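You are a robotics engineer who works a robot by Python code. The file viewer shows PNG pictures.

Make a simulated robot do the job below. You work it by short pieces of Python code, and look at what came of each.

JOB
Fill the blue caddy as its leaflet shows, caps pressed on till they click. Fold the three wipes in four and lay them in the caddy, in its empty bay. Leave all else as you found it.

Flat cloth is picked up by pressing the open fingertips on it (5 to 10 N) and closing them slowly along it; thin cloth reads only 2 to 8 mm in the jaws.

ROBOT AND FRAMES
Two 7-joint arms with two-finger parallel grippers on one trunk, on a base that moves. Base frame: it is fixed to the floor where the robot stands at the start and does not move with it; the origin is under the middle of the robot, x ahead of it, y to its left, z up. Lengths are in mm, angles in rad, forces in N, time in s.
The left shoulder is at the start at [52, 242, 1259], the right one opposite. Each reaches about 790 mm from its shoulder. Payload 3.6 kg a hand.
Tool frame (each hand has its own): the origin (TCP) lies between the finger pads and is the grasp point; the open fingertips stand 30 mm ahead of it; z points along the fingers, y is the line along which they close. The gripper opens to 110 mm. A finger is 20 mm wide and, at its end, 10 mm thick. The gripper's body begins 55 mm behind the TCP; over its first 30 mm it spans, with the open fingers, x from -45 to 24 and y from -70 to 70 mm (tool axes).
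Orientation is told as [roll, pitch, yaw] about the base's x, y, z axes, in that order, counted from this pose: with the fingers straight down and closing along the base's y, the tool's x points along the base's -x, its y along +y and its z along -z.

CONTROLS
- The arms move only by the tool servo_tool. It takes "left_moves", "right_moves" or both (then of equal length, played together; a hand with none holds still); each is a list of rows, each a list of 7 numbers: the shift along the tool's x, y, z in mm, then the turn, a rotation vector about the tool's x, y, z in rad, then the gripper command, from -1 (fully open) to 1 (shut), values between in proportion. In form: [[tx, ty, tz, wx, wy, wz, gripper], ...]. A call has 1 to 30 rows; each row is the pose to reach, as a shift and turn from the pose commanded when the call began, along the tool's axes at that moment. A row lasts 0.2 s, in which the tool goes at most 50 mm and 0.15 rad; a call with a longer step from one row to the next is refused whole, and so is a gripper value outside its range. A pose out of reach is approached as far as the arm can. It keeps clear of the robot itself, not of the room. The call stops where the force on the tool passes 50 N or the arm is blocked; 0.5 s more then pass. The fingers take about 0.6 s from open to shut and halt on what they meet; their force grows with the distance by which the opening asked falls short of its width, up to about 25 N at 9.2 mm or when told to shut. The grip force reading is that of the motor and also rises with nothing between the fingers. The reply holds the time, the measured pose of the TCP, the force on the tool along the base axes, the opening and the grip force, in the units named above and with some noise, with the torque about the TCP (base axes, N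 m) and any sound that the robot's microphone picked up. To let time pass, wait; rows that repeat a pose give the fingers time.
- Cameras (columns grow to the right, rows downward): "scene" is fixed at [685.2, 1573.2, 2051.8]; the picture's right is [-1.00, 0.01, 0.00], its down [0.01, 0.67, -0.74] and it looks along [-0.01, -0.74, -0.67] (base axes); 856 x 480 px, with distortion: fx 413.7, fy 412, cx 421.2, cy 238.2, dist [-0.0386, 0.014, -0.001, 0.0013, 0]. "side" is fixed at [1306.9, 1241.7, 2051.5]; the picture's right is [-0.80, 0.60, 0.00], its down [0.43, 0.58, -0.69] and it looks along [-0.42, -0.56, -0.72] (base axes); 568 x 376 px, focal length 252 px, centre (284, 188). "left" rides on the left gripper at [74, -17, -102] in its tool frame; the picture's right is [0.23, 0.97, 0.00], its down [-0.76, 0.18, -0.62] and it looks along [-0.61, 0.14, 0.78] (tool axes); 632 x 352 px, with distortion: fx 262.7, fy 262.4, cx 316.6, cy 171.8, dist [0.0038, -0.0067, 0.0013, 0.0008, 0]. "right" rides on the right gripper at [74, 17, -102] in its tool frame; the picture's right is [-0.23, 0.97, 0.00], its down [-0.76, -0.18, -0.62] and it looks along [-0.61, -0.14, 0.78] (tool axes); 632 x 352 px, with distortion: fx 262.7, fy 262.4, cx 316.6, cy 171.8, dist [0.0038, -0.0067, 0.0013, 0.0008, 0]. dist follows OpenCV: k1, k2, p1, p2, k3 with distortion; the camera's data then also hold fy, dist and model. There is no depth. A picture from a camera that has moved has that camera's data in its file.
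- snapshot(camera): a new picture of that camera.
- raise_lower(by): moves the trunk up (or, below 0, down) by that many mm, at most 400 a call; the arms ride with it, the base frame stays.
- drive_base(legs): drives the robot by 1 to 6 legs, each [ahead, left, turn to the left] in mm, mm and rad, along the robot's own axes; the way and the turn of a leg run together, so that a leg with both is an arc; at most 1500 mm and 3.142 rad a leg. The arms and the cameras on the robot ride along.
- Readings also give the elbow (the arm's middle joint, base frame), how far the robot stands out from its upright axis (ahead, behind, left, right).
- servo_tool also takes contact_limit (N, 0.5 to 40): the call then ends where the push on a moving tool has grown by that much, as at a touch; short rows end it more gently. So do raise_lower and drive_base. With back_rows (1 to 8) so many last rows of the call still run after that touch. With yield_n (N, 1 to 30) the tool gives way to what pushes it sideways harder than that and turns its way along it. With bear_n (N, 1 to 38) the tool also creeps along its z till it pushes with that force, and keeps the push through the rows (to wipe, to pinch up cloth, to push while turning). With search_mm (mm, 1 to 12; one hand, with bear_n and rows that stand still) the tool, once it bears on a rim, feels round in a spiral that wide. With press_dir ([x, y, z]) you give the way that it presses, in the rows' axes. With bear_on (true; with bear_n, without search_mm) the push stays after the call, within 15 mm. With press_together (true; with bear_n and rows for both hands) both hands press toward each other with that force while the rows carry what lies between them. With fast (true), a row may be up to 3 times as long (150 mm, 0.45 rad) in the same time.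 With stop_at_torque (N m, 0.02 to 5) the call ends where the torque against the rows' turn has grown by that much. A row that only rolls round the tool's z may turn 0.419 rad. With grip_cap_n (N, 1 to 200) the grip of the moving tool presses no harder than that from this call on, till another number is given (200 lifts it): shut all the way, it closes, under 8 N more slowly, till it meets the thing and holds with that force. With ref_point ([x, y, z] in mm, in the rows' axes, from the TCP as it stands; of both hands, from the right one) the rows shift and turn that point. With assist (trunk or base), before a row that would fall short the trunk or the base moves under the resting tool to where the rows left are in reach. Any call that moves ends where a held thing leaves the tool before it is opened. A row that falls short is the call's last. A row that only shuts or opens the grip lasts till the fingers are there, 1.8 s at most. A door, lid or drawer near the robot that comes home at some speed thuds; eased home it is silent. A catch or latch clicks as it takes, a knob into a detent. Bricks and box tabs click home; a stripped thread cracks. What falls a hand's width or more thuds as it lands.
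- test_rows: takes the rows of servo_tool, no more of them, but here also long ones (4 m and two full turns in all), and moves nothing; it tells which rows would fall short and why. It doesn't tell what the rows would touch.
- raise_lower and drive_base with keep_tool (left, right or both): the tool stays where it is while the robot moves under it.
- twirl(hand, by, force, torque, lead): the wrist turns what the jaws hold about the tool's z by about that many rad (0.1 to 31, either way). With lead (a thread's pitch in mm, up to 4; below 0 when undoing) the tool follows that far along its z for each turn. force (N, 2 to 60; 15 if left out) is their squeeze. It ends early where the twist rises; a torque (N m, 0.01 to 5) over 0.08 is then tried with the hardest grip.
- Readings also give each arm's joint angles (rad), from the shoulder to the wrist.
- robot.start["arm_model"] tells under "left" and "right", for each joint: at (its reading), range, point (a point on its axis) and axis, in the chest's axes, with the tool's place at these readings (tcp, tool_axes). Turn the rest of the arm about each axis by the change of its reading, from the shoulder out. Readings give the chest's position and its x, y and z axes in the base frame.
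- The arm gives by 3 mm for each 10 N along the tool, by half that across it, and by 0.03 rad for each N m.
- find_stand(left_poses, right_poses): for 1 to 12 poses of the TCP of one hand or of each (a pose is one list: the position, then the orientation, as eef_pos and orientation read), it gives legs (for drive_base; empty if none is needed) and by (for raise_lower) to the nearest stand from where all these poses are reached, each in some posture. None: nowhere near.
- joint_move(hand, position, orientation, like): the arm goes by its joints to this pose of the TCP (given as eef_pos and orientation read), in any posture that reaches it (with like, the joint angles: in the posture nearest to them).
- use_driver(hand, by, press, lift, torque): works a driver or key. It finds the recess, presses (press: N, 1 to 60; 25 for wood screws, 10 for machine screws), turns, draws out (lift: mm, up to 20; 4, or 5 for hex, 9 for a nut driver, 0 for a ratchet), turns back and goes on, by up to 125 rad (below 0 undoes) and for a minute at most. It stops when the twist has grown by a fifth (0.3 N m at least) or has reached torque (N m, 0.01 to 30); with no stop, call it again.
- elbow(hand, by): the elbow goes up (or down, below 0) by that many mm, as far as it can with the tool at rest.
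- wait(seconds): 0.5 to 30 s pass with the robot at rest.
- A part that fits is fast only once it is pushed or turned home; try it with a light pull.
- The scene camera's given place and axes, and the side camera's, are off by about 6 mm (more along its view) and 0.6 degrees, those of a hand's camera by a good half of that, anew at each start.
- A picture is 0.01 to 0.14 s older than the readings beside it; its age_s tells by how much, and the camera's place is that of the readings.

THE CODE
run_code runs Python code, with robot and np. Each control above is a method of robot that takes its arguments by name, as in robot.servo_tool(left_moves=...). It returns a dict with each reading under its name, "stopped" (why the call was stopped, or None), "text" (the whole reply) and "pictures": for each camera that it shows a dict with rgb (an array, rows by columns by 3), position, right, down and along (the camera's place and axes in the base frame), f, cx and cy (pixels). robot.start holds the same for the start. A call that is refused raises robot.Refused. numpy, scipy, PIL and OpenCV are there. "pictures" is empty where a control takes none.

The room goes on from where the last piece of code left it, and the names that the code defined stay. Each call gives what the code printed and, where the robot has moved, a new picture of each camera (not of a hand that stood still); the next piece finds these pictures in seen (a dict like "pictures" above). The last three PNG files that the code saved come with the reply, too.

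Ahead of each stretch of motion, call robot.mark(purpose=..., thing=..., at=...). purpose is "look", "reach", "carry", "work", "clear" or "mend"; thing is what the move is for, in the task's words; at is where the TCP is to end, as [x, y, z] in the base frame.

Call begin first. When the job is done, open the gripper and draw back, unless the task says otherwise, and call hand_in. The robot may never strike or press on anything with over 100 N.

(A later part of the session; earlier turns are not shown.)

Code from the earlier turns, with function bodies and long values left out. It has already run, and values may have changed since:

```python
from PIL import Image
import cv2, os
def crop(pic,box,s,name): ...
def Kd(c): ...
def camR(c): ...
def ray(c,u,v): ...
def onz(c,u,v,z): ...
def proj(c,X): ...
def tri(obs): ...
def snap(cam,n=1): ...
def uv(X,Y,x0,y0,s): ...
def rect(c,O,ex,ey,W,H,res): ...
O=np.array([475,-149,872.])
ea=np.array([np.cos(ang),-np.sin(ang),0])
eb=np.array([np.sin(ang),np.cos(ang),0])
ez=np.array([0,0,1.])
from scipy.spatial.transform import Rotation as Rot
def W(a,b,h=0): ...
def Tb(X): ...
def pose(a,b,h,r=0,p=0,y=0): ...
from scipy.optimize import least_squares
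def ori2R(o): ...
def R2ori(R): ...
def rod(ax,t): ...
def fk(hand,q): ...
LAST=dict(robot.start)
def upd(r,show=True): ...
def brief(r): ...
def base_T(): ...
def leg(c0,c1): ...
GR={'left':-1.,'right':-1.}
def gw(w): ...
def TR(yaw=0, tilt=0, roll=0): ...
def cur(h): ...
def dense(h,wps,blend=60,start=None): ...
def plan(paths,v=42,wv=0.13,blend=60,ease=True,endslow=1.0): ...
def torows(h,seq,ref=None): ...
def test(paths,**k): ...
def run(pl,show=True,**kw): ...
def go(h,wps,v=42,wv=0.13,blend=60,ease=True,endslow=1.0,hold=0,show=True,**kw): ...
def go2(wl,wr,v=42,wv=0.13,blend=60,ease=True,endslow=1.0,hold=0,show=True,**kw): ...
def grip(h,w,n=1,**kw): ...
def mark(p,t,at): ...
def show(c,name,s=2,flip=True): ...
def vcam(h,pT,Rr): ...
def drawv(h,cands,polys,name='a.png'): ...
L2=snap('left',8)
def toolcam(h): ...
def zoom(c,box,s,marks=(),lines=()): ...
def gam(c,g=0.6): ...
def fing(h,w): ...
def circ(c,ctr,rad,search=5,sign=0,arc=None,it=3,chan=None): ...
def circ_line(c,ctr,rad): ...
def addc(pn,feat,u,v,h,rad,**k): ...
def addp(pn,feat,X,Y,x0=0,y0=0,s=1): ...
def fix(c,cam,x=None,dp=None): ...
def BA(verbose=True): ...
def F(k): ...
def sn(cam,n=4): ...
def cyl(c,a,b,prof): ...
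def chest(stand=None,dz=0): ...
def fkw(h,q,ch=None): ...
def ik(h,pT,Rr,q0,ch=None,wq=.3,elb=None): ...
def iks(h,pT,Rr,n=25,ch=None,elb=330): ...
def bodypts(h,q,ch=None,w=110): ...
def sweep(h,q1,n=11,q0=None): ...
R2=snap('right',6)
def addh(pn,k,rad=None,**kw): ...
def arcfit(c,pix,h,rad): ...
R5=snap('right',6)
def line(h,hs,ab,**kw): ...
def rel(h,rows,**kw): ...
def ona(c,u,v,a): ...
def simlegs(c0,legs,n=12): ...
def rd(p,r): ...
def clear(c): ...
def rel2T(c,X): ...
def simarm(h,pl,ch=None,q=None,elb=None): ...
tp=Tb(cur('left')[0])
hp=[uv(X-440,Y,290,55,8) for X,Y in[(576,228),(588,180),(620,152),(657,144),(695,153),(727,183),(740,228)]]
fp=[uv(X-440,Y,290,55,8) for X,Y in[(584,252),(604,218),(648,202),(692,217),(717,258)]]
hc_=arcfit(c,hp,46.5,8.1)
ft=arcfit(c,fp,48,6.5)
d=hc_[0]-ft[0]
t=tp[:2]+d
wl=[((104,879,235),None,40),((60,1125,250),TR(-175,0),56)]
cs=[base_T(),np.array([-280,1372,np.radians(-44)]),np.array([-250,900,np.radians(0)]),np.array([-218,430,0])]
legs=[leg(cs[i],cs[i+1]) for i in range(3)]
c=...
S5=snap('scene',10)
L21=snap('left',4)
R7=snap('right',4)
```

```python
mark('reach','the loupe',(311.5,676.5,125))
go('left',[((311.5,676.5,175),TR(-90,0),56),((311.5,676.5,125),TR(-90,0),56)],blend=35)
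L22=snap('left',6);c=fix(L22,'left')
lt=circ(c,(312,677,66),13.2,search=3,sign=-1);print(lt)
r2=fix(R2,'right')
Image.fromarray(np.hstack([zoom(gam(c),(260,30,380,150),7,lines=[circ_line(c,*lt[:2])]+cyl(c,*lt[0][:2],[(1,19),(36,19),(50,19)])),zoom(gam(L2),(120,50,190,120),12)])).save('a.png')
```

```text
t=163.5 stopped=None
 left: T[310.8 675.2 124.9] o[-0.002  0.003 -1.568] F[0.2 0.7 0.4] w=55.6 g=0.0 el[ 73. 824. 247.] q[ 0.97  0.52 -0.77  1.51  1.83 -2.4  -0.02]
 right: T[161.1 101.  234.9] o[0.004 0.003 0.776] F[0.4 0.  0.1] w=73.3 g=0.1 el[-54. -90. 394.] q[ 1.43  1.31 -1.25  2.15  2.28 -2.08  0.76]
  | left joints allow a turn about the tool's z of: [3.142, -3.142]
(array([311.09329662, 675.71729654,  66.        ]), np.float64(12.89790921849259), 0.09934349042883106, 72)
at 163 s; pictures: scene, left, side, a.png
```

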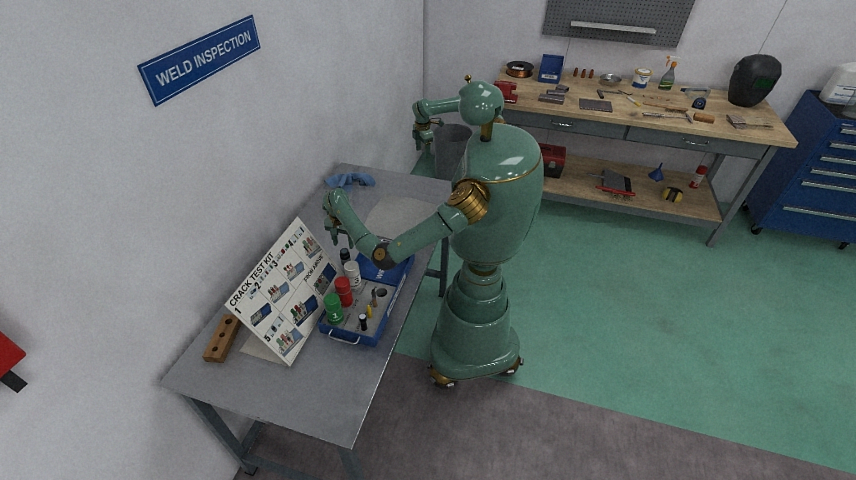

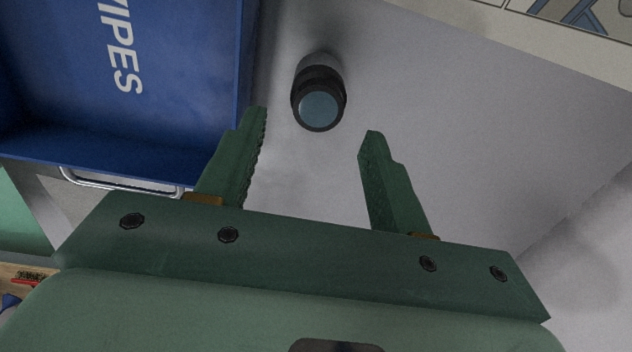

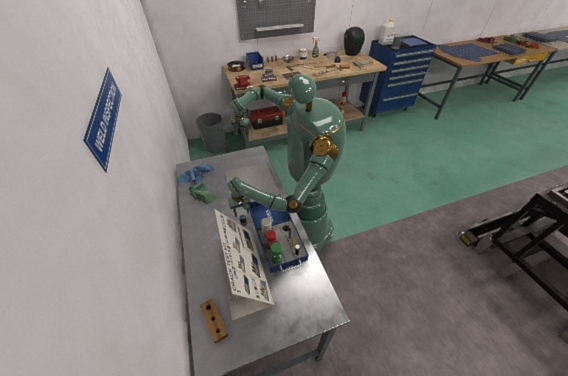

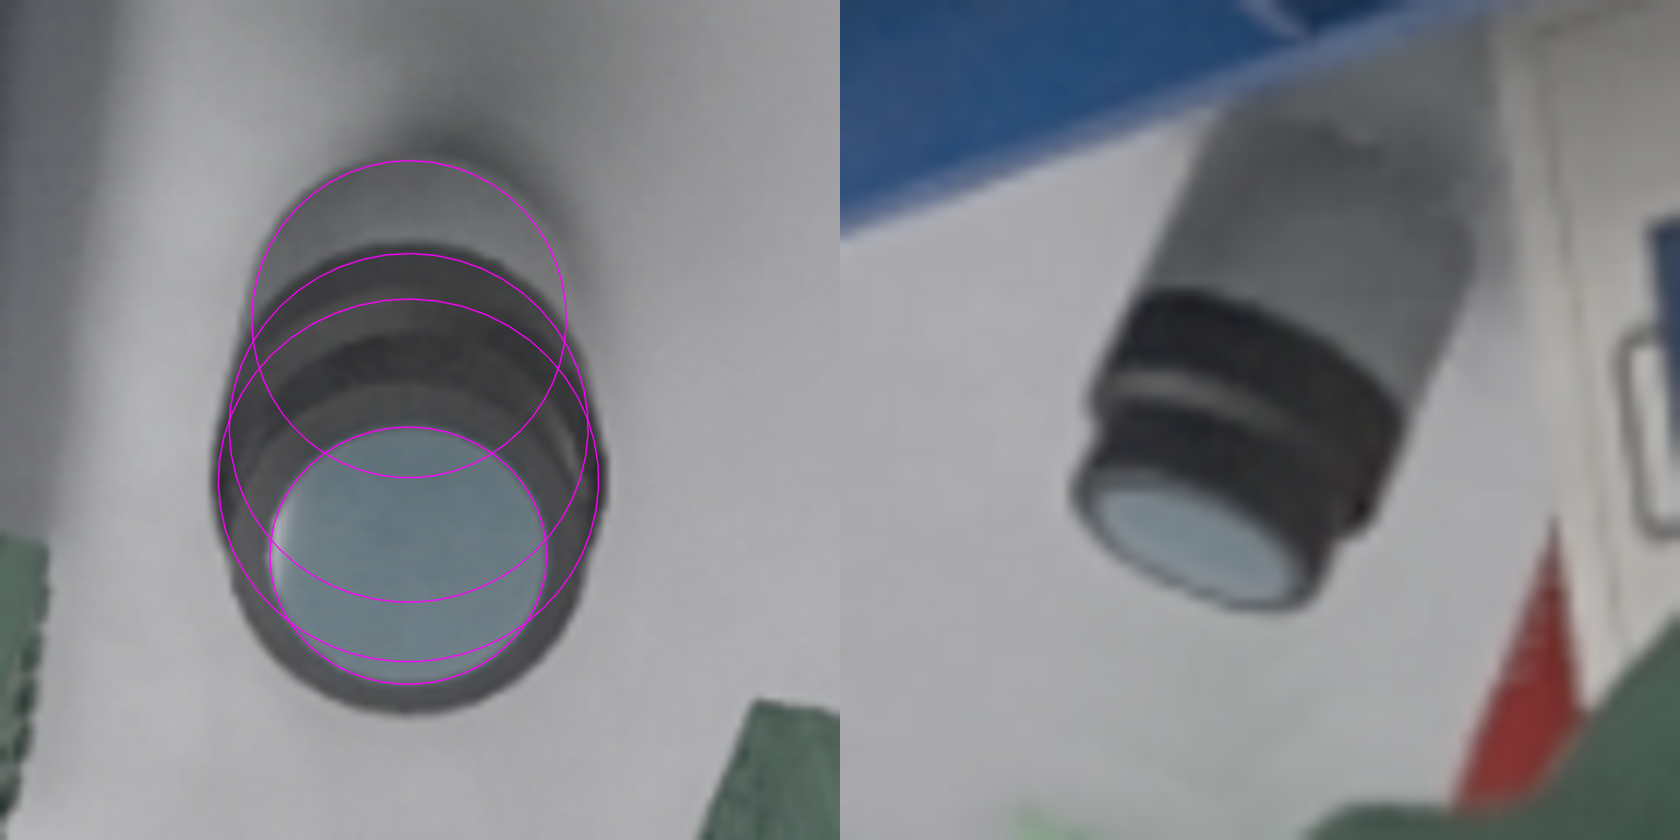

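```python
mark('reach','the loupe',(311.1,675.7,82))
go('left',[((311.1,675.7,82),TR(-90,0),52)],v=28)
r=grip('left',0)
if 26<r['left_grip_width']<42:
    g0=Tb(cur('left')[0])
    wl=[((g0[0],g0[1],160),None),((130,705,165),None),((104.5,814.5,160),None),((104.5,814.5,139),None)]
    test({'left':wl},blend=[30,70,15])
    mark('carry','the loupe',wl[-1][0])
    go('left',wl,blend=[30,70,15])
    L23=snap('left',6);c=fix(L23,'left');tp=Tb(cur('left')[0]);hb=tp[2]-g0[2]+1
    Image.fromarray(zoom(gam(c),(240,20,400,220),5,lines=cyl(c,tp[0],tp[1],[(hb,19.2)]))).save('b.png')
```

```text
t=164.4 stopped=None
 left: T[311.3 676.3  82.1] o[-0.002 -0.005 -1.575] F[0.4 0.8 0.5] w=52.7 g=0.1 el[ 61. 815. 225.] q[ 0.88  0.48 -0.73  1.45  1.65 -2.27 -0.18]
 right: T[161.1 101.1 234.9] o[0.003 0.003 0.777] F[0.3 0.1 0.1] w=73.3 g=0.1 el[-54. -90. 394.] q[ 1.43  1.31 -1.25  2.15  2.28 -2.08  0.76]
  | left joints allow a turn about the tool's z of: [2.793, -3.142]
t=165.4 stopped=None
 left: T[312.2 676.1  82.6] o[-0.004 -0.004 -1.575] F[-0.1  0.5  1.3] w=35.3 g=25.1 el[ 62. 814. 225.] q[ 0.88  0.48 -0.73  1.44  1.66 -2.27 -0.18]
 right: T[161.  101.  234.8] o[0.003 0.003 0.777] F[0.4 0.  0. ] w=73.3 g=0.1 el[-54. -90. 394.] q[ 1.43  1.31 -1.25  2.15  2.28 -2.08  0.76]
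  | left joints allow a turn about the tool's z of: [2.793, -3.142]
11 rows: every row is in reach
t=168.1 stopped=None
 left: T[103.6 814.6 137.9] o[ 0.002 -0.003 -1.577] F[ 0.5  0.6 -0.2] w=35.3 g=24.8 el[-121.  995.  363.] q[ 0.25  1.44 -0.41  2.29  1.86 -1.77 -0.25]
 right: T[161.  101.2 234.9] o[0.004 0.004 0.776] F[ 0.4 -0.2 -0.1] w=73.3 g=0.2 el[-54. -90. 394.] q[ 1.43  1.31 -1.25  2.15  2.28 -2.08  0.76]
  | left joints allow a turn about the tool's z of: [2.793, -3.142]
at 168 s; pictures: scene, left, side, b.png
```

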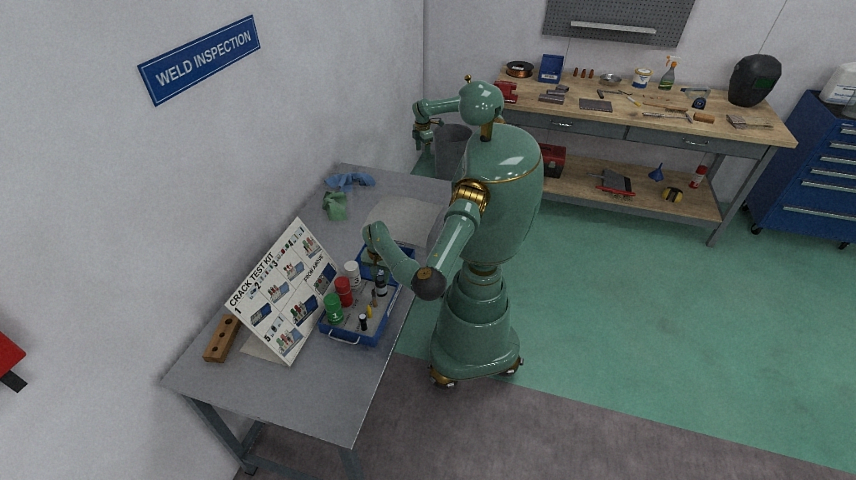

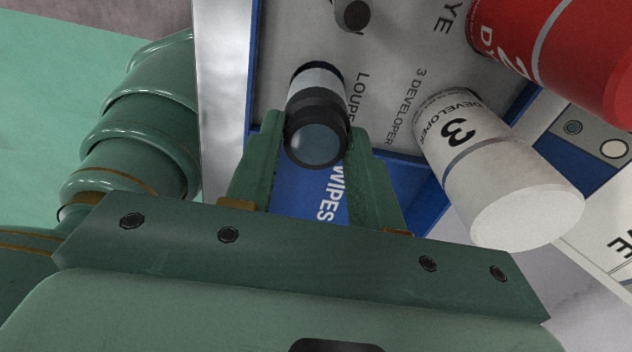

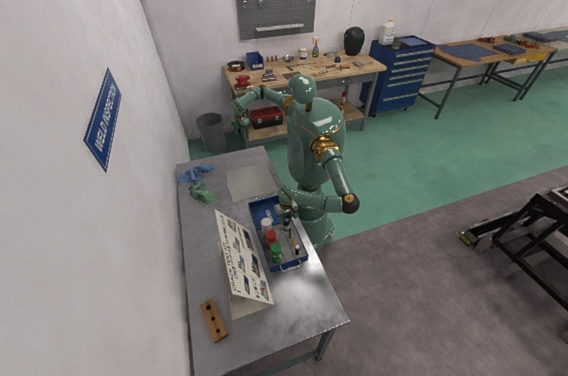

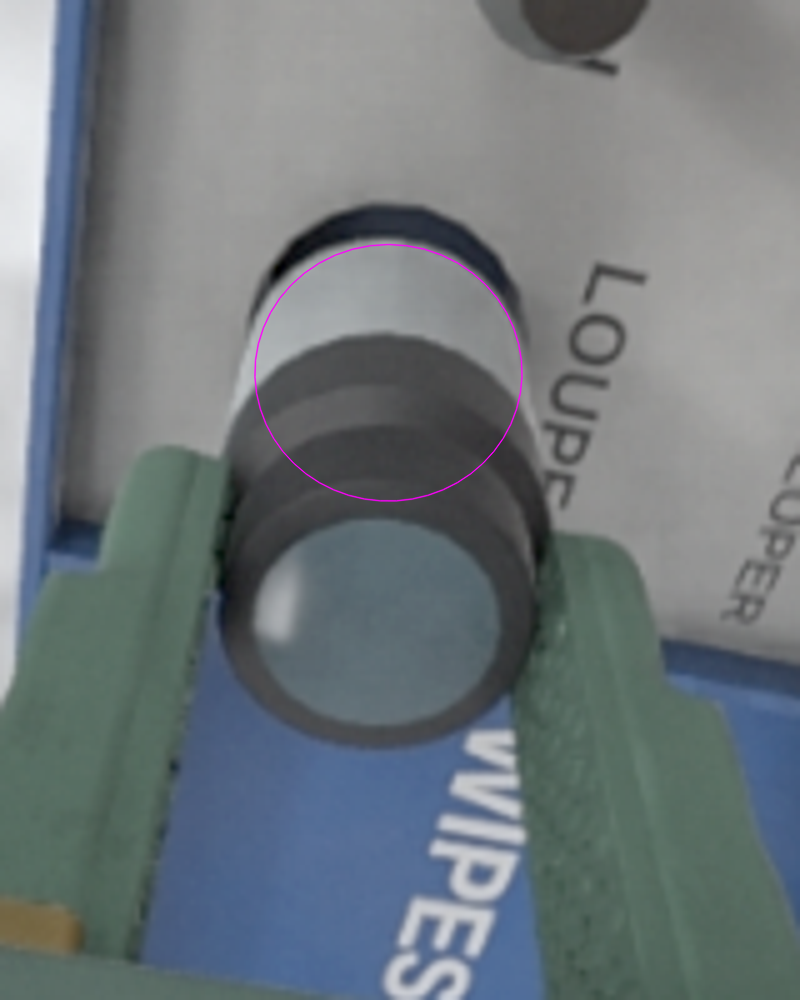

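```python
hc_=arcfit(c,[uv(*p,240,20,5) for p in[(250,305),(272,256),(325,214),(386,202),(448,214),(500,257),(524,310)]],45,21);print(hc_)
ft=arcfit(c,[uv(*p,240,20,5) for p in[(258,320),(285,277),(330,247),(386,237),(445,248),(490,280),(518,325)]],hb,19.3);print(ft,tp,hb)
d=hc_[0]-ft[0];print(d)
t=tp[:2]+d
mark('carry','the loupe',(t[0],t[1],87))
r=go('left',[((t[0],t[1],131),None),((t[0],t[1],81),None)],v=12,blend=0,ease=False,contact_limit=5)
```

```text
(array([103.17287761, 815.16931451]), array([ 0.02,  0.17,  0.01, -0.22,  0.05,  0.05,  0.1 ]))
(array([103.17747503, 815.66813044]), array([ 0.27,  0.2 , -0.04, -0.32, -0.08,  0.08,  0.37])) [103.60571832 814.59738837 137.9       ] 56.299999999999955
[-0.00459741 -0.49881593]
t=171.0 stopped=stopped in row 5 (left hand): the force on the tool changed by as much as was asked; the commanded pose now lies on the row's line, as far along as the tool got
 left: T[103.4 814.1  86.7] o[ 0.002 -0.002 -1.575] F[1.  1.7 0.5] w=35.3 g=25.1 el[-122.  988.  330.] q[ 0.18  1.34 -0.47  2.22  1.68 -1.71 -0.3 ]
 right: T[160.7 101.1 234.9] o[0.004 0.004 0.778] F[ 0.3 -0.  -0.1] w=73.3 g=0.0 el[-54. -90. 394.] q[ 1.43  1.31 -1.25  2.15  2.28 -2.08  0.76]
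  | left joints allow a turn about the tool's z of: [2.618, -3.316]
  | stopped in row 5 (left hand): the force on the tool changed by as much as was asked; the commanded pose now lies on the row's line, as far along as the tool got
at 171 s; pictures: scene, left, side
```

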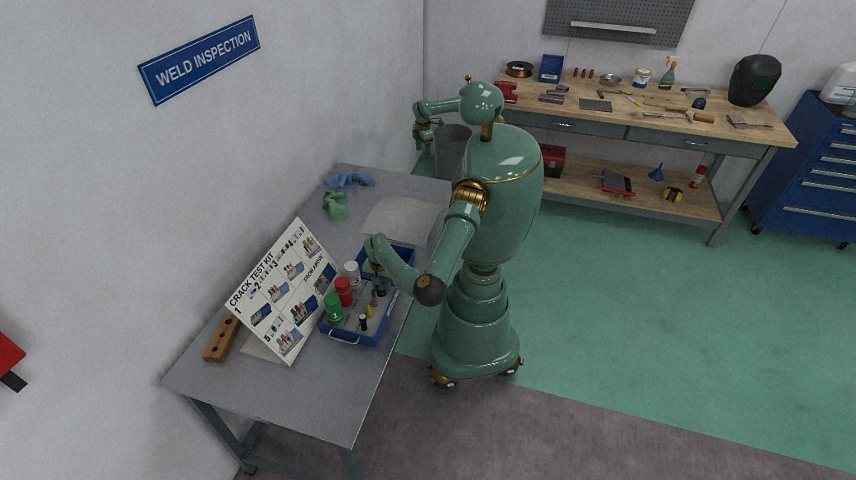

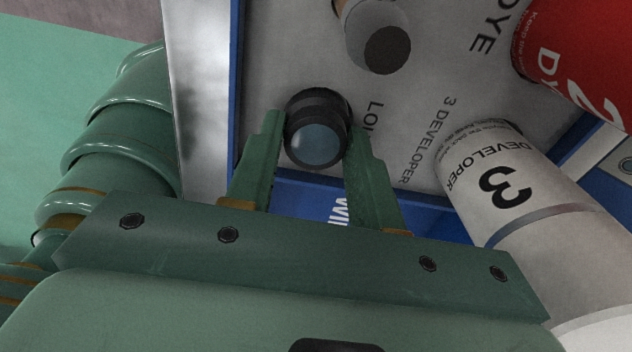

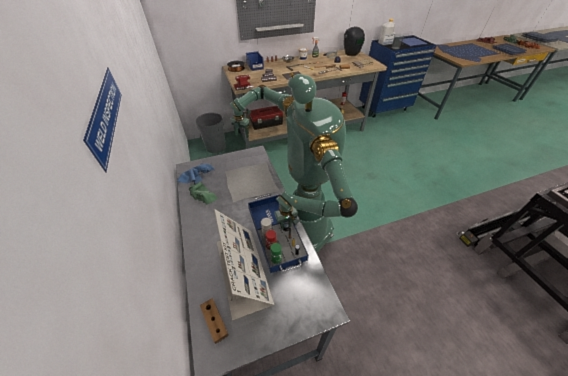

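```python
def top(c,a0=-20,a1=680,b0=-40,b1=800,res=1,h=2,grid=True,g=1.0):
    im=rect(gam(c,g) if g!=1 else c,W(a1,b1,h),-eb,-ea,b1-b0,a1-a0,res).copy()
    if grid:
        for a in range(int(np.ceil(a0/100))*100,int(a1),100):
            y=int(round((a1-a)/res));cv2.putText(im,str(a),(2,y-2),0,.4,(255,255,0),1,cv2.LINE_AA)
            for b in range(int(np.ceil(b0/100))*100,int(b1),100): cv2.drawMarker(im,(int(round((b1-b)/res)),y),(255,255,0),cv2.MARKER_CROSS,7,1)
        for b in range(int(np.ceil(b0/100))*100,int(b1),100): cv2.putText(im,str(b),(int(round((b1-b)/res))-12,im.shape[0]-4),0,.4,(255,255,0),1,cv2.LINE_AA)
    return im
def sv(ims,name,cols=2):
    ims=list(ims);H=max(i.shape[0] for i in ims);Wd=max(i.shape[1] for i in ims)
    ims=[np.pad(i,((0,H-i.shape[0]),(0,Wd-i.shape[1]),(0,0))) for i in ims]
    cols=min(cols,len(ims))
    while len(ims)%cols: ims.append(ims[0]*0)
    Image.fromarray(np.vstack([np.hstack(ims[i:i+cols]) for i in range(0,len(ims),cols)])).save(name)
sv([top(fix(S5,'scene'),b1=640),top(fix(R7,'right'),b1=640),top(fix(L21,'left'),b1=640),top(fix(R5,'right'),b1=640)],'a.png')
```

```text
at 171 s; pictures: a.png
```

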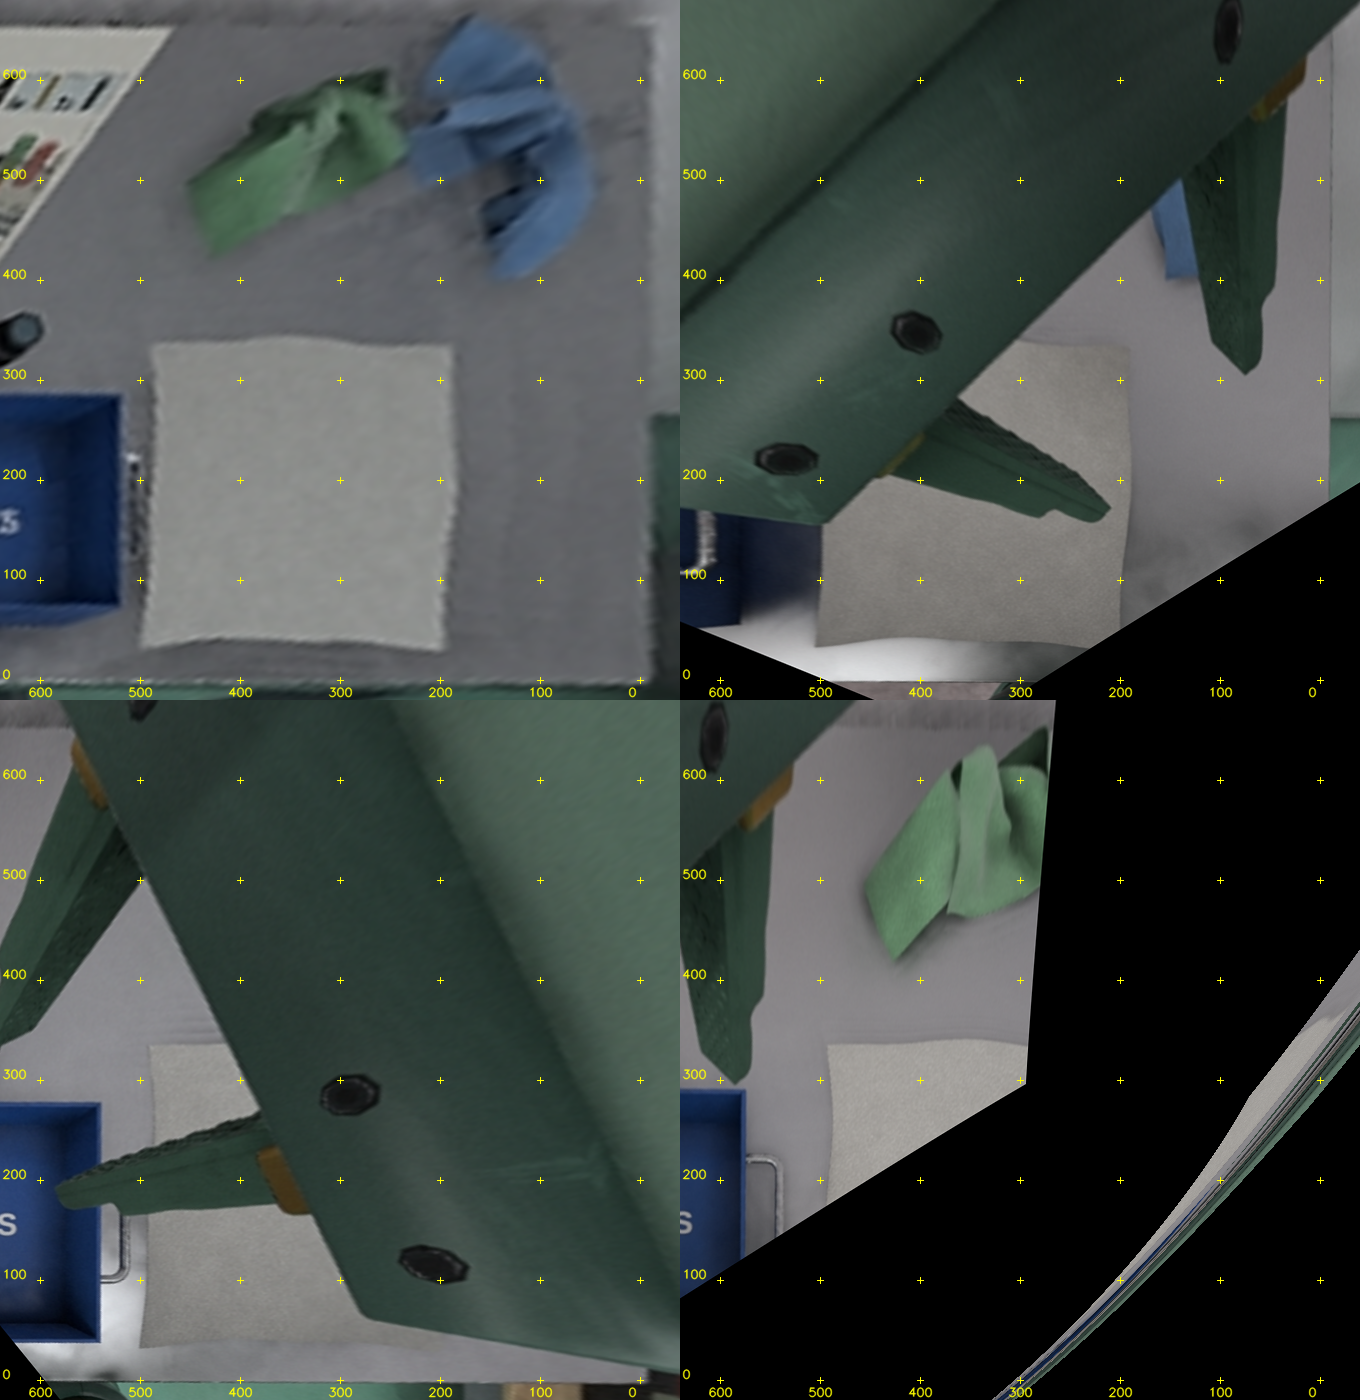

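```python
mark('clear','the loupe',(104,810,185))
grip('left',50)
def rollR(R,axisT,deg): # turn a tool orientation about a table-frame axis
    ax=ea*axisT[0]+eb*axisT[1]+ez*axisT[2];return Rot.from_rotvec(ax/np.linalg.norm(ax)*np.radians(deg)).as_matrix()@R
wl=[((104,812,185),None,48),((183,490,175),TR(-88,0),42),((185,475,45),TR(-88,0),42)]
wr=[((163,120,215),TR(55,0),60),((182,200,150),TR(92,0),42),((183,204,45),TR(92,0),42)]
test({'left':wl,'right':wr},blend=[35,60])
for nm,a,b in[('lay1',((263,449,45),TR(-135,0)),((71,257,45),TR(45,0))),('pinch2',((178,342,32),TR(-45,0)),((262,258,32),TR(135,0))),('pinch2 tilted',((178,342,32),TR(-45,8)),((262,258,32),TR(135,8))),('bay far',((235,730,190),TR(-90,8)),((235,610,190),TR(90,8))),('bay near',((85,730,45),TR(-90,8)),((85,610,45),TR(90,8))),('bay near0',((85,730,45),TR(-90,0)),((85,610,45),TR(90,0)))]:
    print(nm,end=' ');test({'left':[((180,650,220),None),((a[0][0],a[0][1],220),a[1]),a],'right':[((180,250,220),None),((b[0][0],b[0][1],220),b[1]),b]})
```

```text
t=171.9 stopped=None
 left: T[103.1 813.7  86.9] o[ 0.002 -0.002 -1.575] F[-0.1  0.6  0.2] w=50.2 g=0.1 el[-122.  988.  330.] q[ 0.18  1.34 -0.47  2.22  1.68 -1.71 -0.3 ]
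 right: T[160.9 101.1 234.9] o[0.004 0.004 0.778] F[ 0.4  0.1 -0.1] w=73.3 g=0.1 el[-54. -90. 394.] q[ 1.43  1.31 -1.25  2.15  2.28 -2.08  0.76]
  | left joints allow a turn about the tool's z of: [2.618, -3.316]
15 rows: every row is in reach
lay1 17 rows: every row is in reach
pinch2 24 rows: every row is in reach
pinch2 tilted 24 rows: every row is in reach
bay far 16 rows: every row is in reach
bay near 19 rows: every row is in reach
bay near0 19 rows: every row is in reach
at 172 s; pictures: scene, left, side
```

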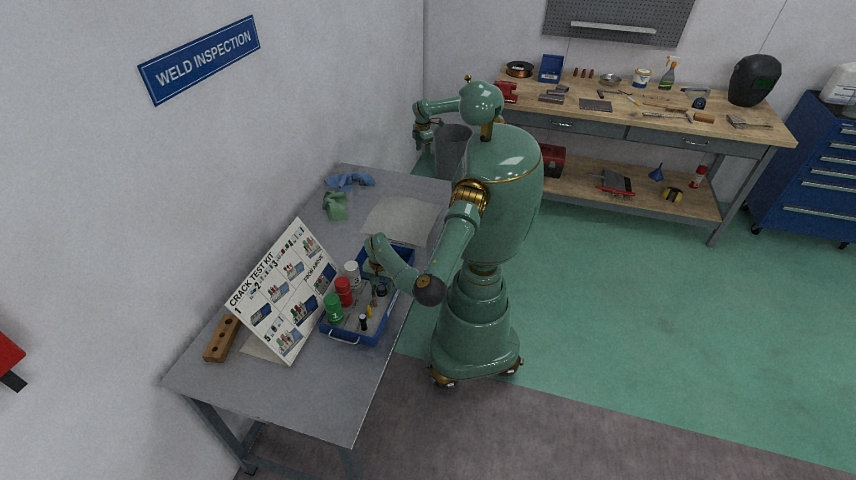

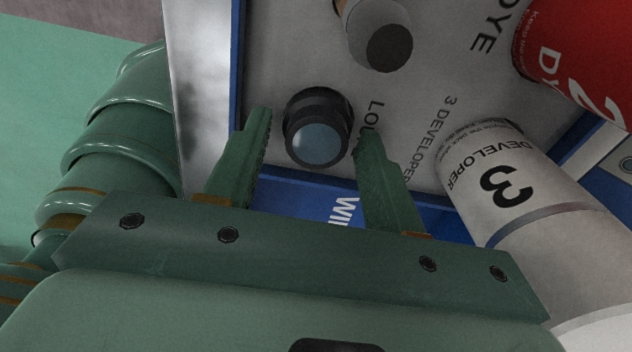

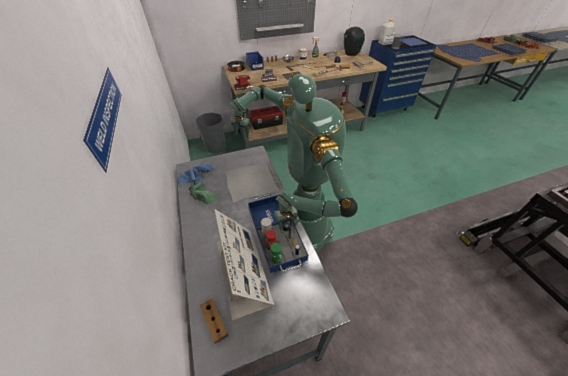

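```python
wl=[((104,812,185),None,48),((183,490,175),TR(-88,0),42),((185,475,38),TR(-88,0),42)]
wr=[((163,120,215),TR(55,0),60),((182,200,150),TR(92,0),42),((183,204,38),TR(92,0),42)]
mark('reach','the white wipe',(185,475,31))
go2(wl,wr,blend=[35,60])
La=sn('left');Ra=sn('right')
sv([top(La,b0=100,b1=600,a1=400),top(Ra,b0=100,b1=600,a1=400)],'a.png')
```

```text
t=175.3 stopped=None
 left: T[185.1 474.9  38.1] o[ 0.002 -0.002 -1.54 ] F[0.5 0.3 0.1] w=41.2 g=0.0 el[ 57. 732. 187.] q[ 0.82  0.23 -1.13  1.69  1.56 -2.23  0.44]
 right: T[183.1 203.9  37.4] o[0.    0.005 1.603] F[ 0.4 -0.2  0. ] w=41.2 g=0.0 el[  8. -22. 273.] q[ 0.94  0.89 -1.28  1.94  1.6  -1.77 -0.05]
  | left joints allow a turn about the tool's z of: [3.316, -2.443]
  | right joints allow a turn about the tool's z of: [2.967, -2.793]
at 175 s; pictures: scene, right, left, side, a.png
```

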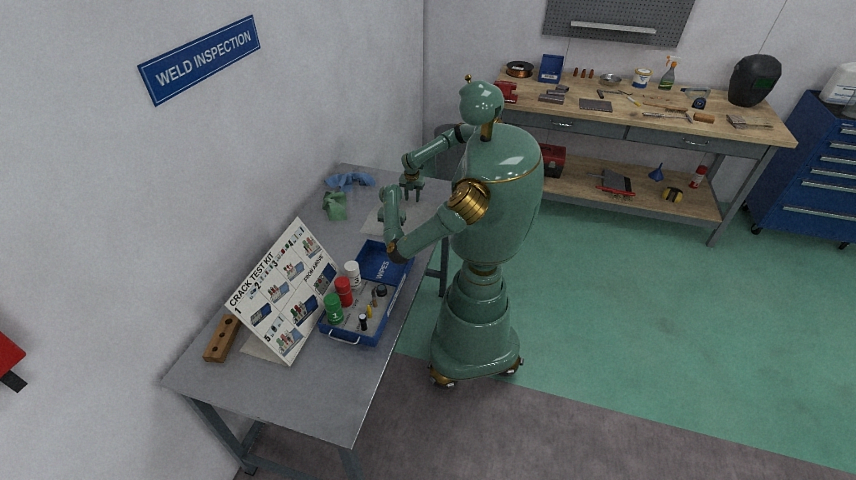

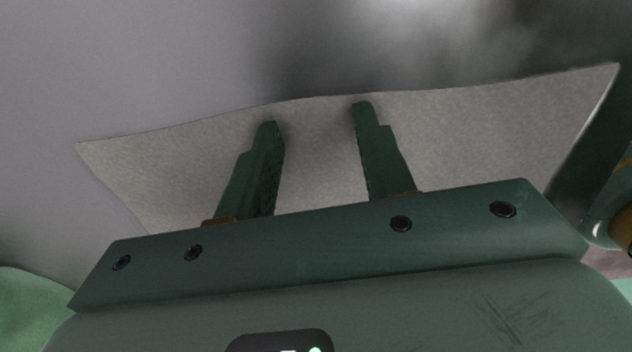

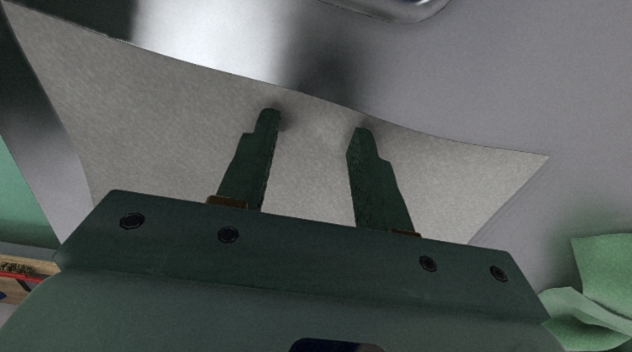

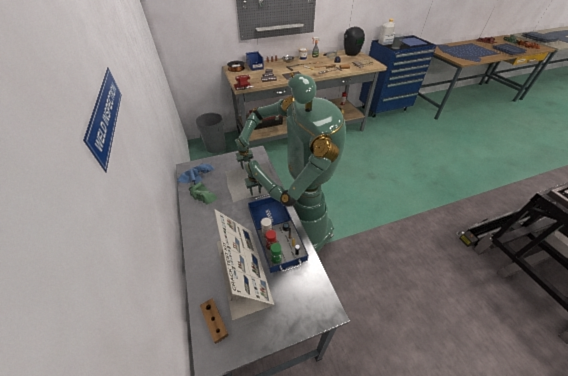

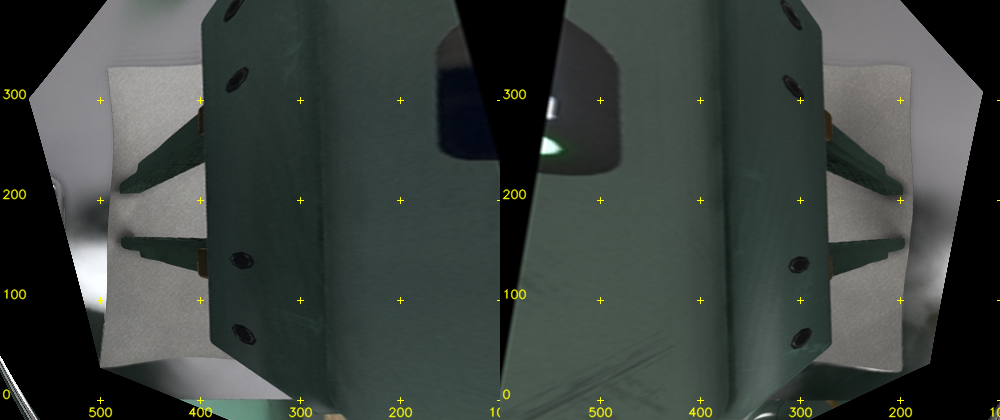

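```python
def pinch(hands,w0=42,F_=7,pre=4,step=6,post=1):
    ws=[w0]*pre+list(np.arange(w0-step,3,-step))+[0]*(1+post)
    rows=[[0,0,0,0,0,0,gw(w)] for w in ws]
    r=robot.servo_tool(**{h+'_moves':rows for h in hands},bear_n=F_)
    for h in hands: GR[h]=1.
    return upd(r)
mark('work','the white wipe',(185,475,31))
r=pinch(['left','right'])
Lb=sn('left');Rb=sn('right')
sv([zoom(gam(Lb),(200,60,440,220),3),zoom(gam(Rb),(200,60,440,220),3)],'a.png')
```

```text
t=196.0 stopped=None
 left: T[185.5 475.1  33.3] o[ 0.003  0.002 -1.537] F[-0.2  1.2  5.8] w=2.1 g=25.3 el[ 57. 732. 187.] q[ 0.81  0.23 -1.14  1.68  1.54 -2.21  0.43]
 right: T[183.  204.2  35.2] o[-0.004  0.     1.605] F[-1.  -0.5  9. ] w=2.1 g=23.9 el[  7. -22. 272.] q[ 0.93  0.89 -1.27  1.93  1.59 -1.75 -0.06]
  | left joints allow a turn about the tool's z of: [3.316, -2.618]
  | right joints allow a turn about the tool's z of: [2.967, -2.793]
at 196 s; pictures: scene, right, left, side, a.png
```

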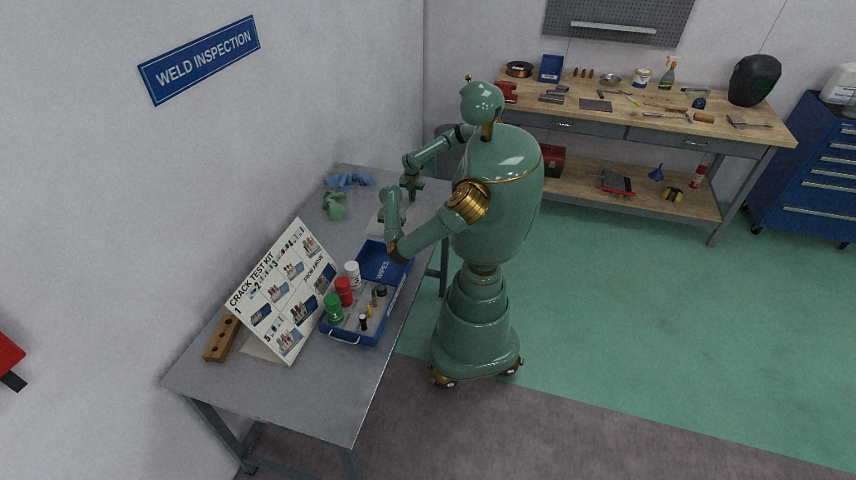

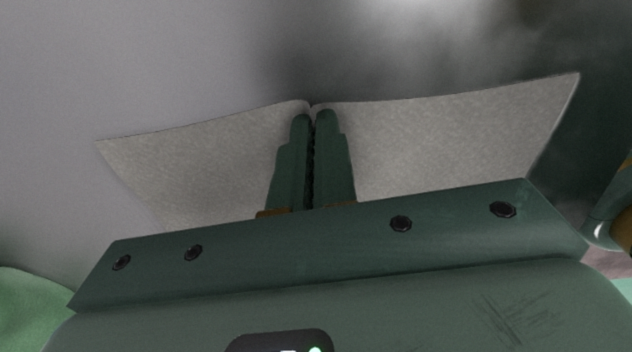

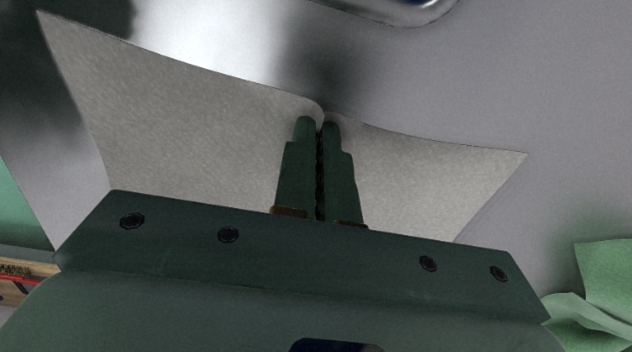

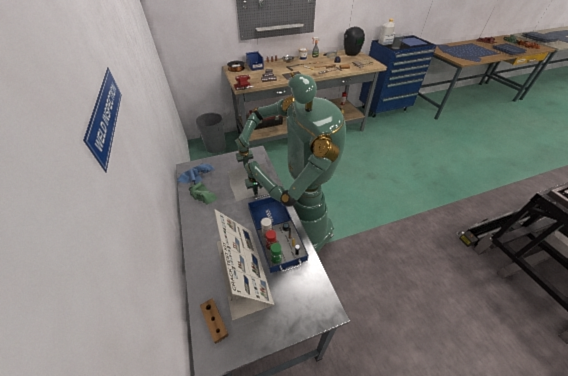

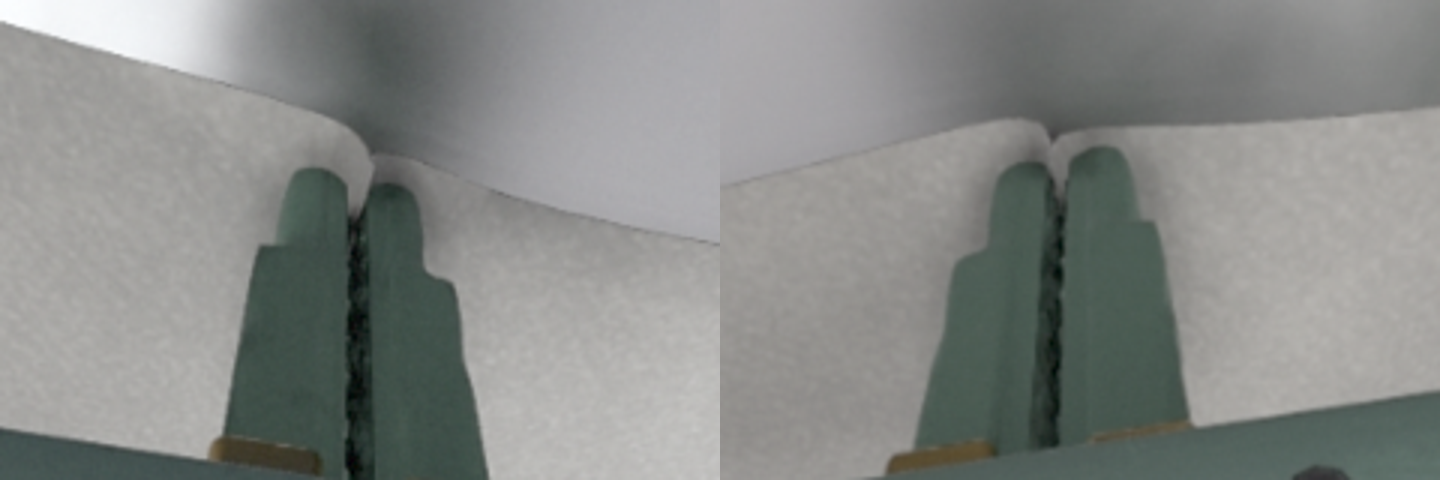

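```python
HB={'left':3.3,'right':4.5}
def pair(M,ht,phi,d,roll=0,tilt=0,w=None,yo=0):
    """two hands on a line; M tip midpoint, phi>0: left hand farther; roll>0: wrists lean toward -n (the robot's side)"""
    p=np.radians(phi);u=np.array([np.sin(p),np.cos(p),0]);out=[]
    for h,s in(('left',1),('right',-1)):
        Rr=rollR(TR(-90*s-phi+yo,tilt),u,-roll)
        z=Rr[:,2];zT=np.array([z@ea,z@eb,z[2]])
        tip=np.array([M[0],M[1],ht+HB[h]])+s*d*u
        out.append((tuple(tip-30*zT),Rr,w))
    return out
def split(ps): return [p[0] for p in ps],[p[1] for p in ps]
def nv(phi): p=np.radians(phi);return np.array([np.cos(p),-np.sin(p)])
phi=42;C=np.array([235,310.]);n=nv(phi);Me=C-58*n;Ms=Me+165*n;d=135.8
lift=[pair((184.2,339.6),110,0.5,d,yo=2.5),pair((230,300),158,18,d,12,yo=2.5),pair(Ms,150,phi,d,33,yo=2.5)]
lay=[pair(Ms-25*n,122,phi,d,33,yo=2.5),pair(Ms-75*n,85,phi,d,30,yo=2.5),pair(Ms-125*n,42,phi,d,27,yo=2.5),pair(Me,10,phi,d,25,yo=2.5)]
wl,wr=split(lift+lay)
for a,b in zip(wl,wr): print(np.round(a[0]),np.round(b[0]),Tb(O+a[1][:,2]).round(2))
test({'left':wl,'right':wr},blend=40)
```

```text
[185. 475. 143.] [183. 204. 144.] [ 0.  0. -1.]
[266. 431. 191.] [182. 173. 192.] [ 0.2  -0.06 -0.98]
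[393. 350. 178.] [212. 148. 180.] [ 0.4  -0.36 -0.84]
[375. 367. 150.] [193. 165. 152.] [ 0.4  -0.36 -0.84]
[339. 400. 114.] [157. 198. 115.] [ 0.37 -0.33 -0.87]
[302. 432.  72.] [121. 230.  73.] [ 0.34 -0.3  -0.89]
[273. 458.  40.] [ 92. 256.  42.] [ 0.31 -0.28 -0.91]
17 rows: every row is in reach
at 196 s; pictures: scene, side
```

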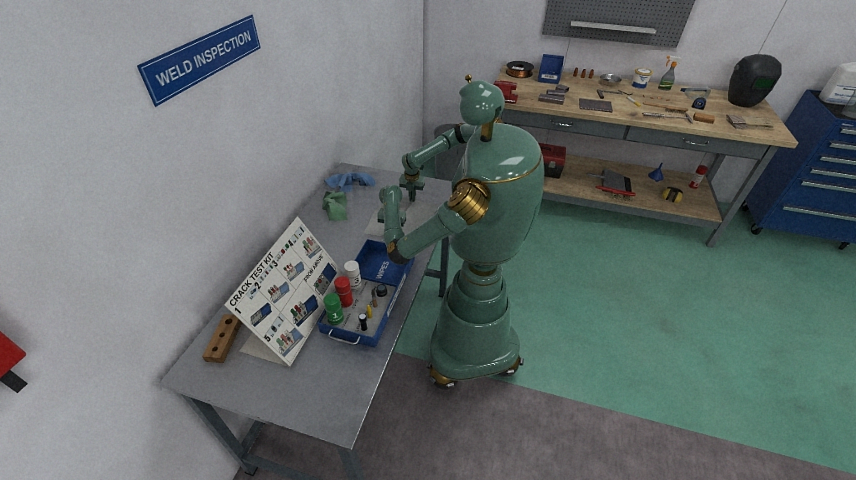

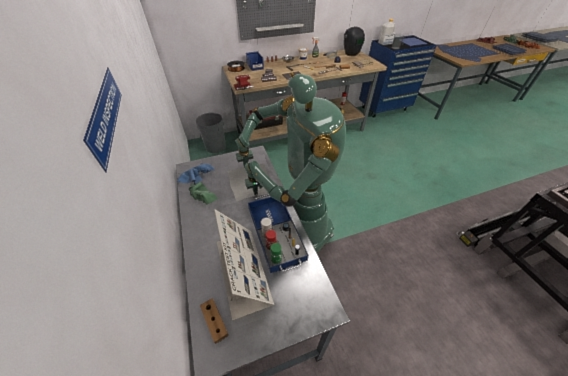

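```python
from scipy.interpolate import PchipInterpolator
def pplan(P,v=28,wv=0.11,endslow=1.0,yo=0,fn=None):
    """P: rows of (Ma,Mb,ht,phi,d,roll,tilt); the first row is the present state"""
    P=np.array(P,float);fn=fn or (lambda x:pair(x[:2],x[2],x[3],x[4],x[5],x[6],yo=yo))
    seg=np.maximum(np.linalg.norm(np.diff(P[:,:3],axis=0),axis=1),np.abs(np.diff(P[:,3:],axis=0)).max(1)*2.5)+1e-3
    t=np.r_[0,np.cumsum(seg)];f=PchipInterpolator(t,P) if len(P)>2 else (lambda x:P[0]+np.multiply.outer(np.asarray(x)/t[-1],P[1]-P[0]))
    u=np.linspace(0,t[-1],160);pp=[fn(x) for x in f(u)];cost=0
    for k in range(2):
        X=np.array([p[k][0] for p in pp]);Rr=Rot.from_matrix([p[k][1] for p in pp])
        cost=np.maximum(cost,np.maximum(np.linalg.norm(np.diff(X,axis=0),axis=1)/v,(Rr[1:]*Rr[:-1].inv()).magnitude()/wv))
    s=np.r_[0,np.cumsum(cost+1e-9)];n=int(np.ceil(s[-1]))
    while True:
        k=np.arange(n);wg=np.minimum(1,np.minimum((k+1)/2.5,(n-k)/(1+1.8*endslow)))
        if s[-1]/wg.sum()<=1: break
        n+=1
    uu=np.interp(np.cumsum(wg)/wg.sum()*s[-1],s,u);pp=[fn(x) for x in f(uu)]
    return {h:[(W(*p[k][0]),p[k][1],GR[h]) for p in pp] for k,h in enumerate(('left','right'))}
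def ptest(pl):
    n=len(next(iter(pl.values())));idx=np.unique(np.linspace(0,n-1,min(n,30)).round().astype(int))
    r=robot.test_rows(**{h+'_moves':torows(h,[s[i] for i in idx]) for h,s in pl.items()});print(n,'rows:',r['text']);return 'every row' in r['text']
def views(name='a.png',box=(300,130,480,290),n=4):
    global Sv,Dv
    Sv=sn('scene',n);Dv=sn('side',n)
    sv([zoom(gam(Sv,.8),box,4),zoom(gam(Dv,.8),(165,120,309,248),5)],name)
P=[(184.2,339.6,0,0.5,135.5,0,0),(184.2,339.6,105,0.5,d,0,0),(230,300,158,18,d,12,0),(*Ms,150,phi,d,33,0)]
pl=pplan(P,yo=2.5)
mark('work','the white wipe',Tb(pl['left'][-1][0]))
run(pl)
views()
```

```text
t=199.5 stopped=None
 left: T[394.  351.  175.5] o[ 0.572 -0.029 -2.266] F[-0.9 -0.8 -0.1] w=2.1 g=25.6 el[119. 623. 278.] q[ 1.16 -0.13 -0.89  1.04  1.1  -1.52 -0.95]
 right: T[212.3 148.1 176.8] o[-0.574  0.03   0.875] F[ 2.7  0.6 -0.4] w=2.1 g=23.8 el[ 17. -46. 343.] q[ 1.28  1.01 -1.41  2.28  1.58 -2.25  1.11]
  | left joints allow a turn about the tool's z of: [2.094, -4.189]
  | right joints allow a turn about the tool's z of: [1.92, -4.014]
at 200 s; pictures: scene, right, left, side, a.png
```

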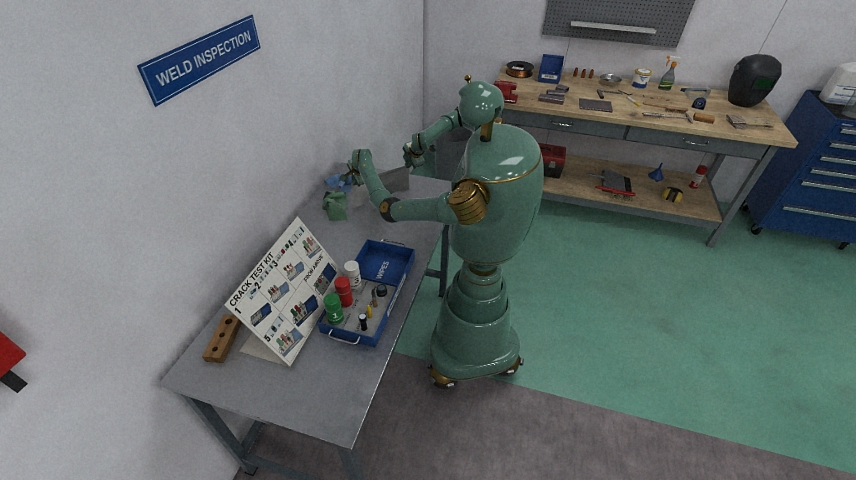

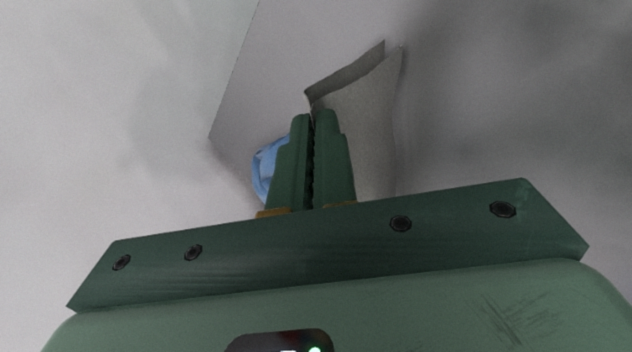

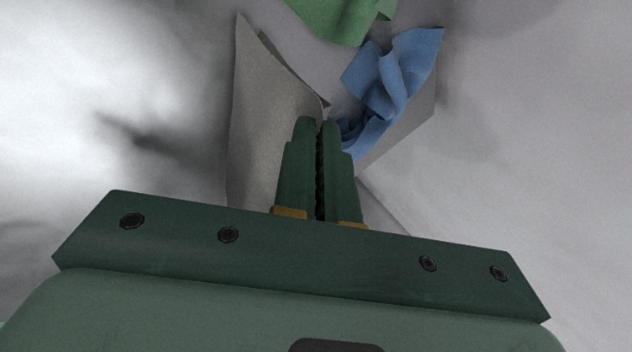

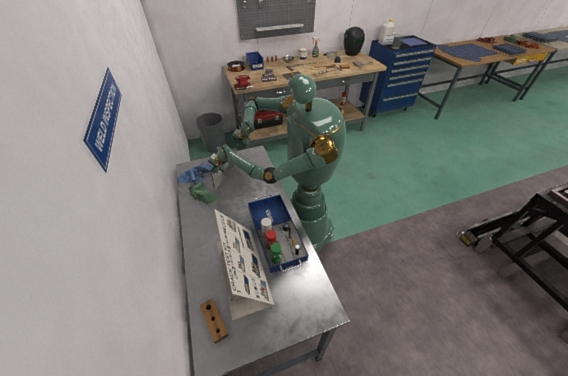

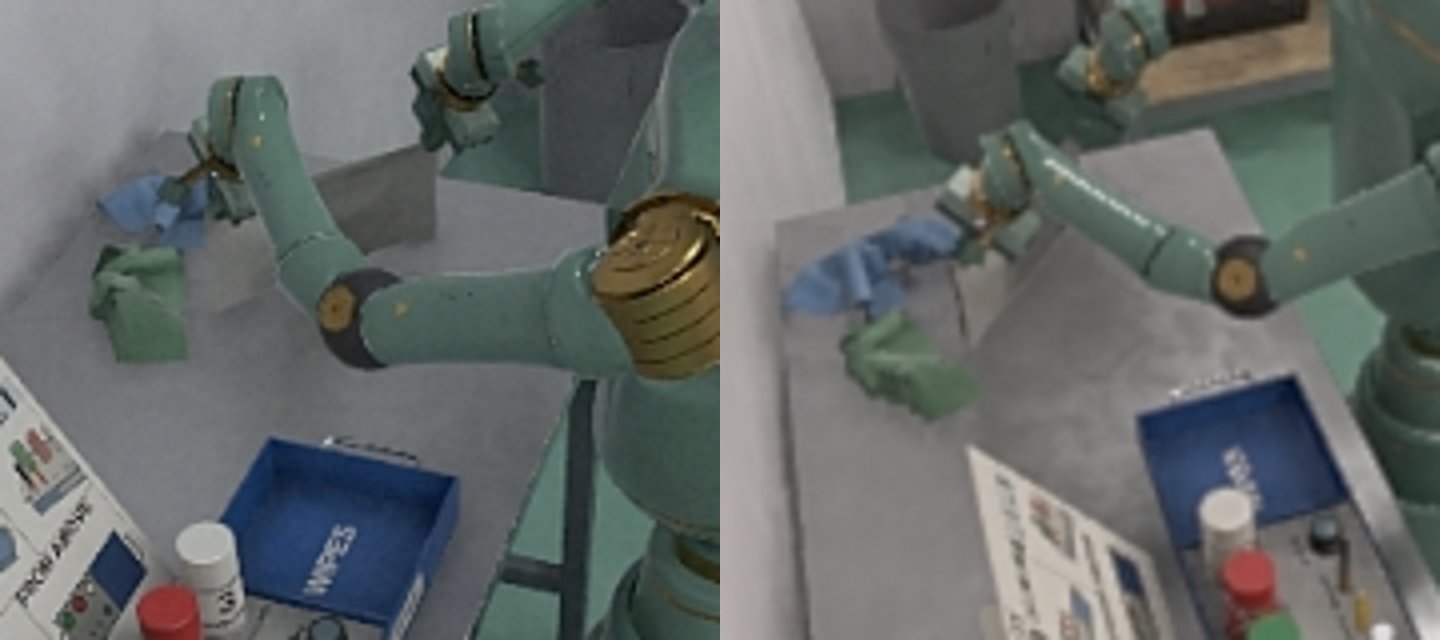

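```python
Lc=sn('left',4);Rc=sn('right',4)
P=[(*Ms,147,phi,d,33,0),(*(Ms-25*n),122,phi,d-.5,33,0),(*(Ms-75*n),85,phi,d-.5,30,0),(*(Ms-125*n),42,phi,d-.5,27,0),(*Me,11,phi,d-.5,25,0)]
pl=pplan(P,v=24,yo=2.5)
mark('work','the white wipe',Tb(pl['left'][-1][0]))
run(pl)
views()
```

```text
t=202.9 stopped=None
 left: T[273.4 457.9  41. ] o[ 0.438 -0.018 -2.266] F[ 0.1  0.6 -0.1] w=2.1 g=24.9 el[ 43. 743. 176.] q[ 0.74  0.26 -0.99  1.63  1.06 -1.62 -0.77]
 right: T[ 91.9 257.3  42.5] o[-0.438  0.014  0.874] F[ 1.2 -0.9 -0.4] w=2.1 g=23.8 el[ 37.  23. 246.] q[ 0.98  0.7  -1.69  2.32  1.38 -2.35  1.62]
  | left joints allow a turn about the tool's z of: [2.443, -2.443]
  | right joints allow a turn about the tool's z of: [2.793, -4.712]
at 203 s; pictures: scene, right, left, side, a.png
```

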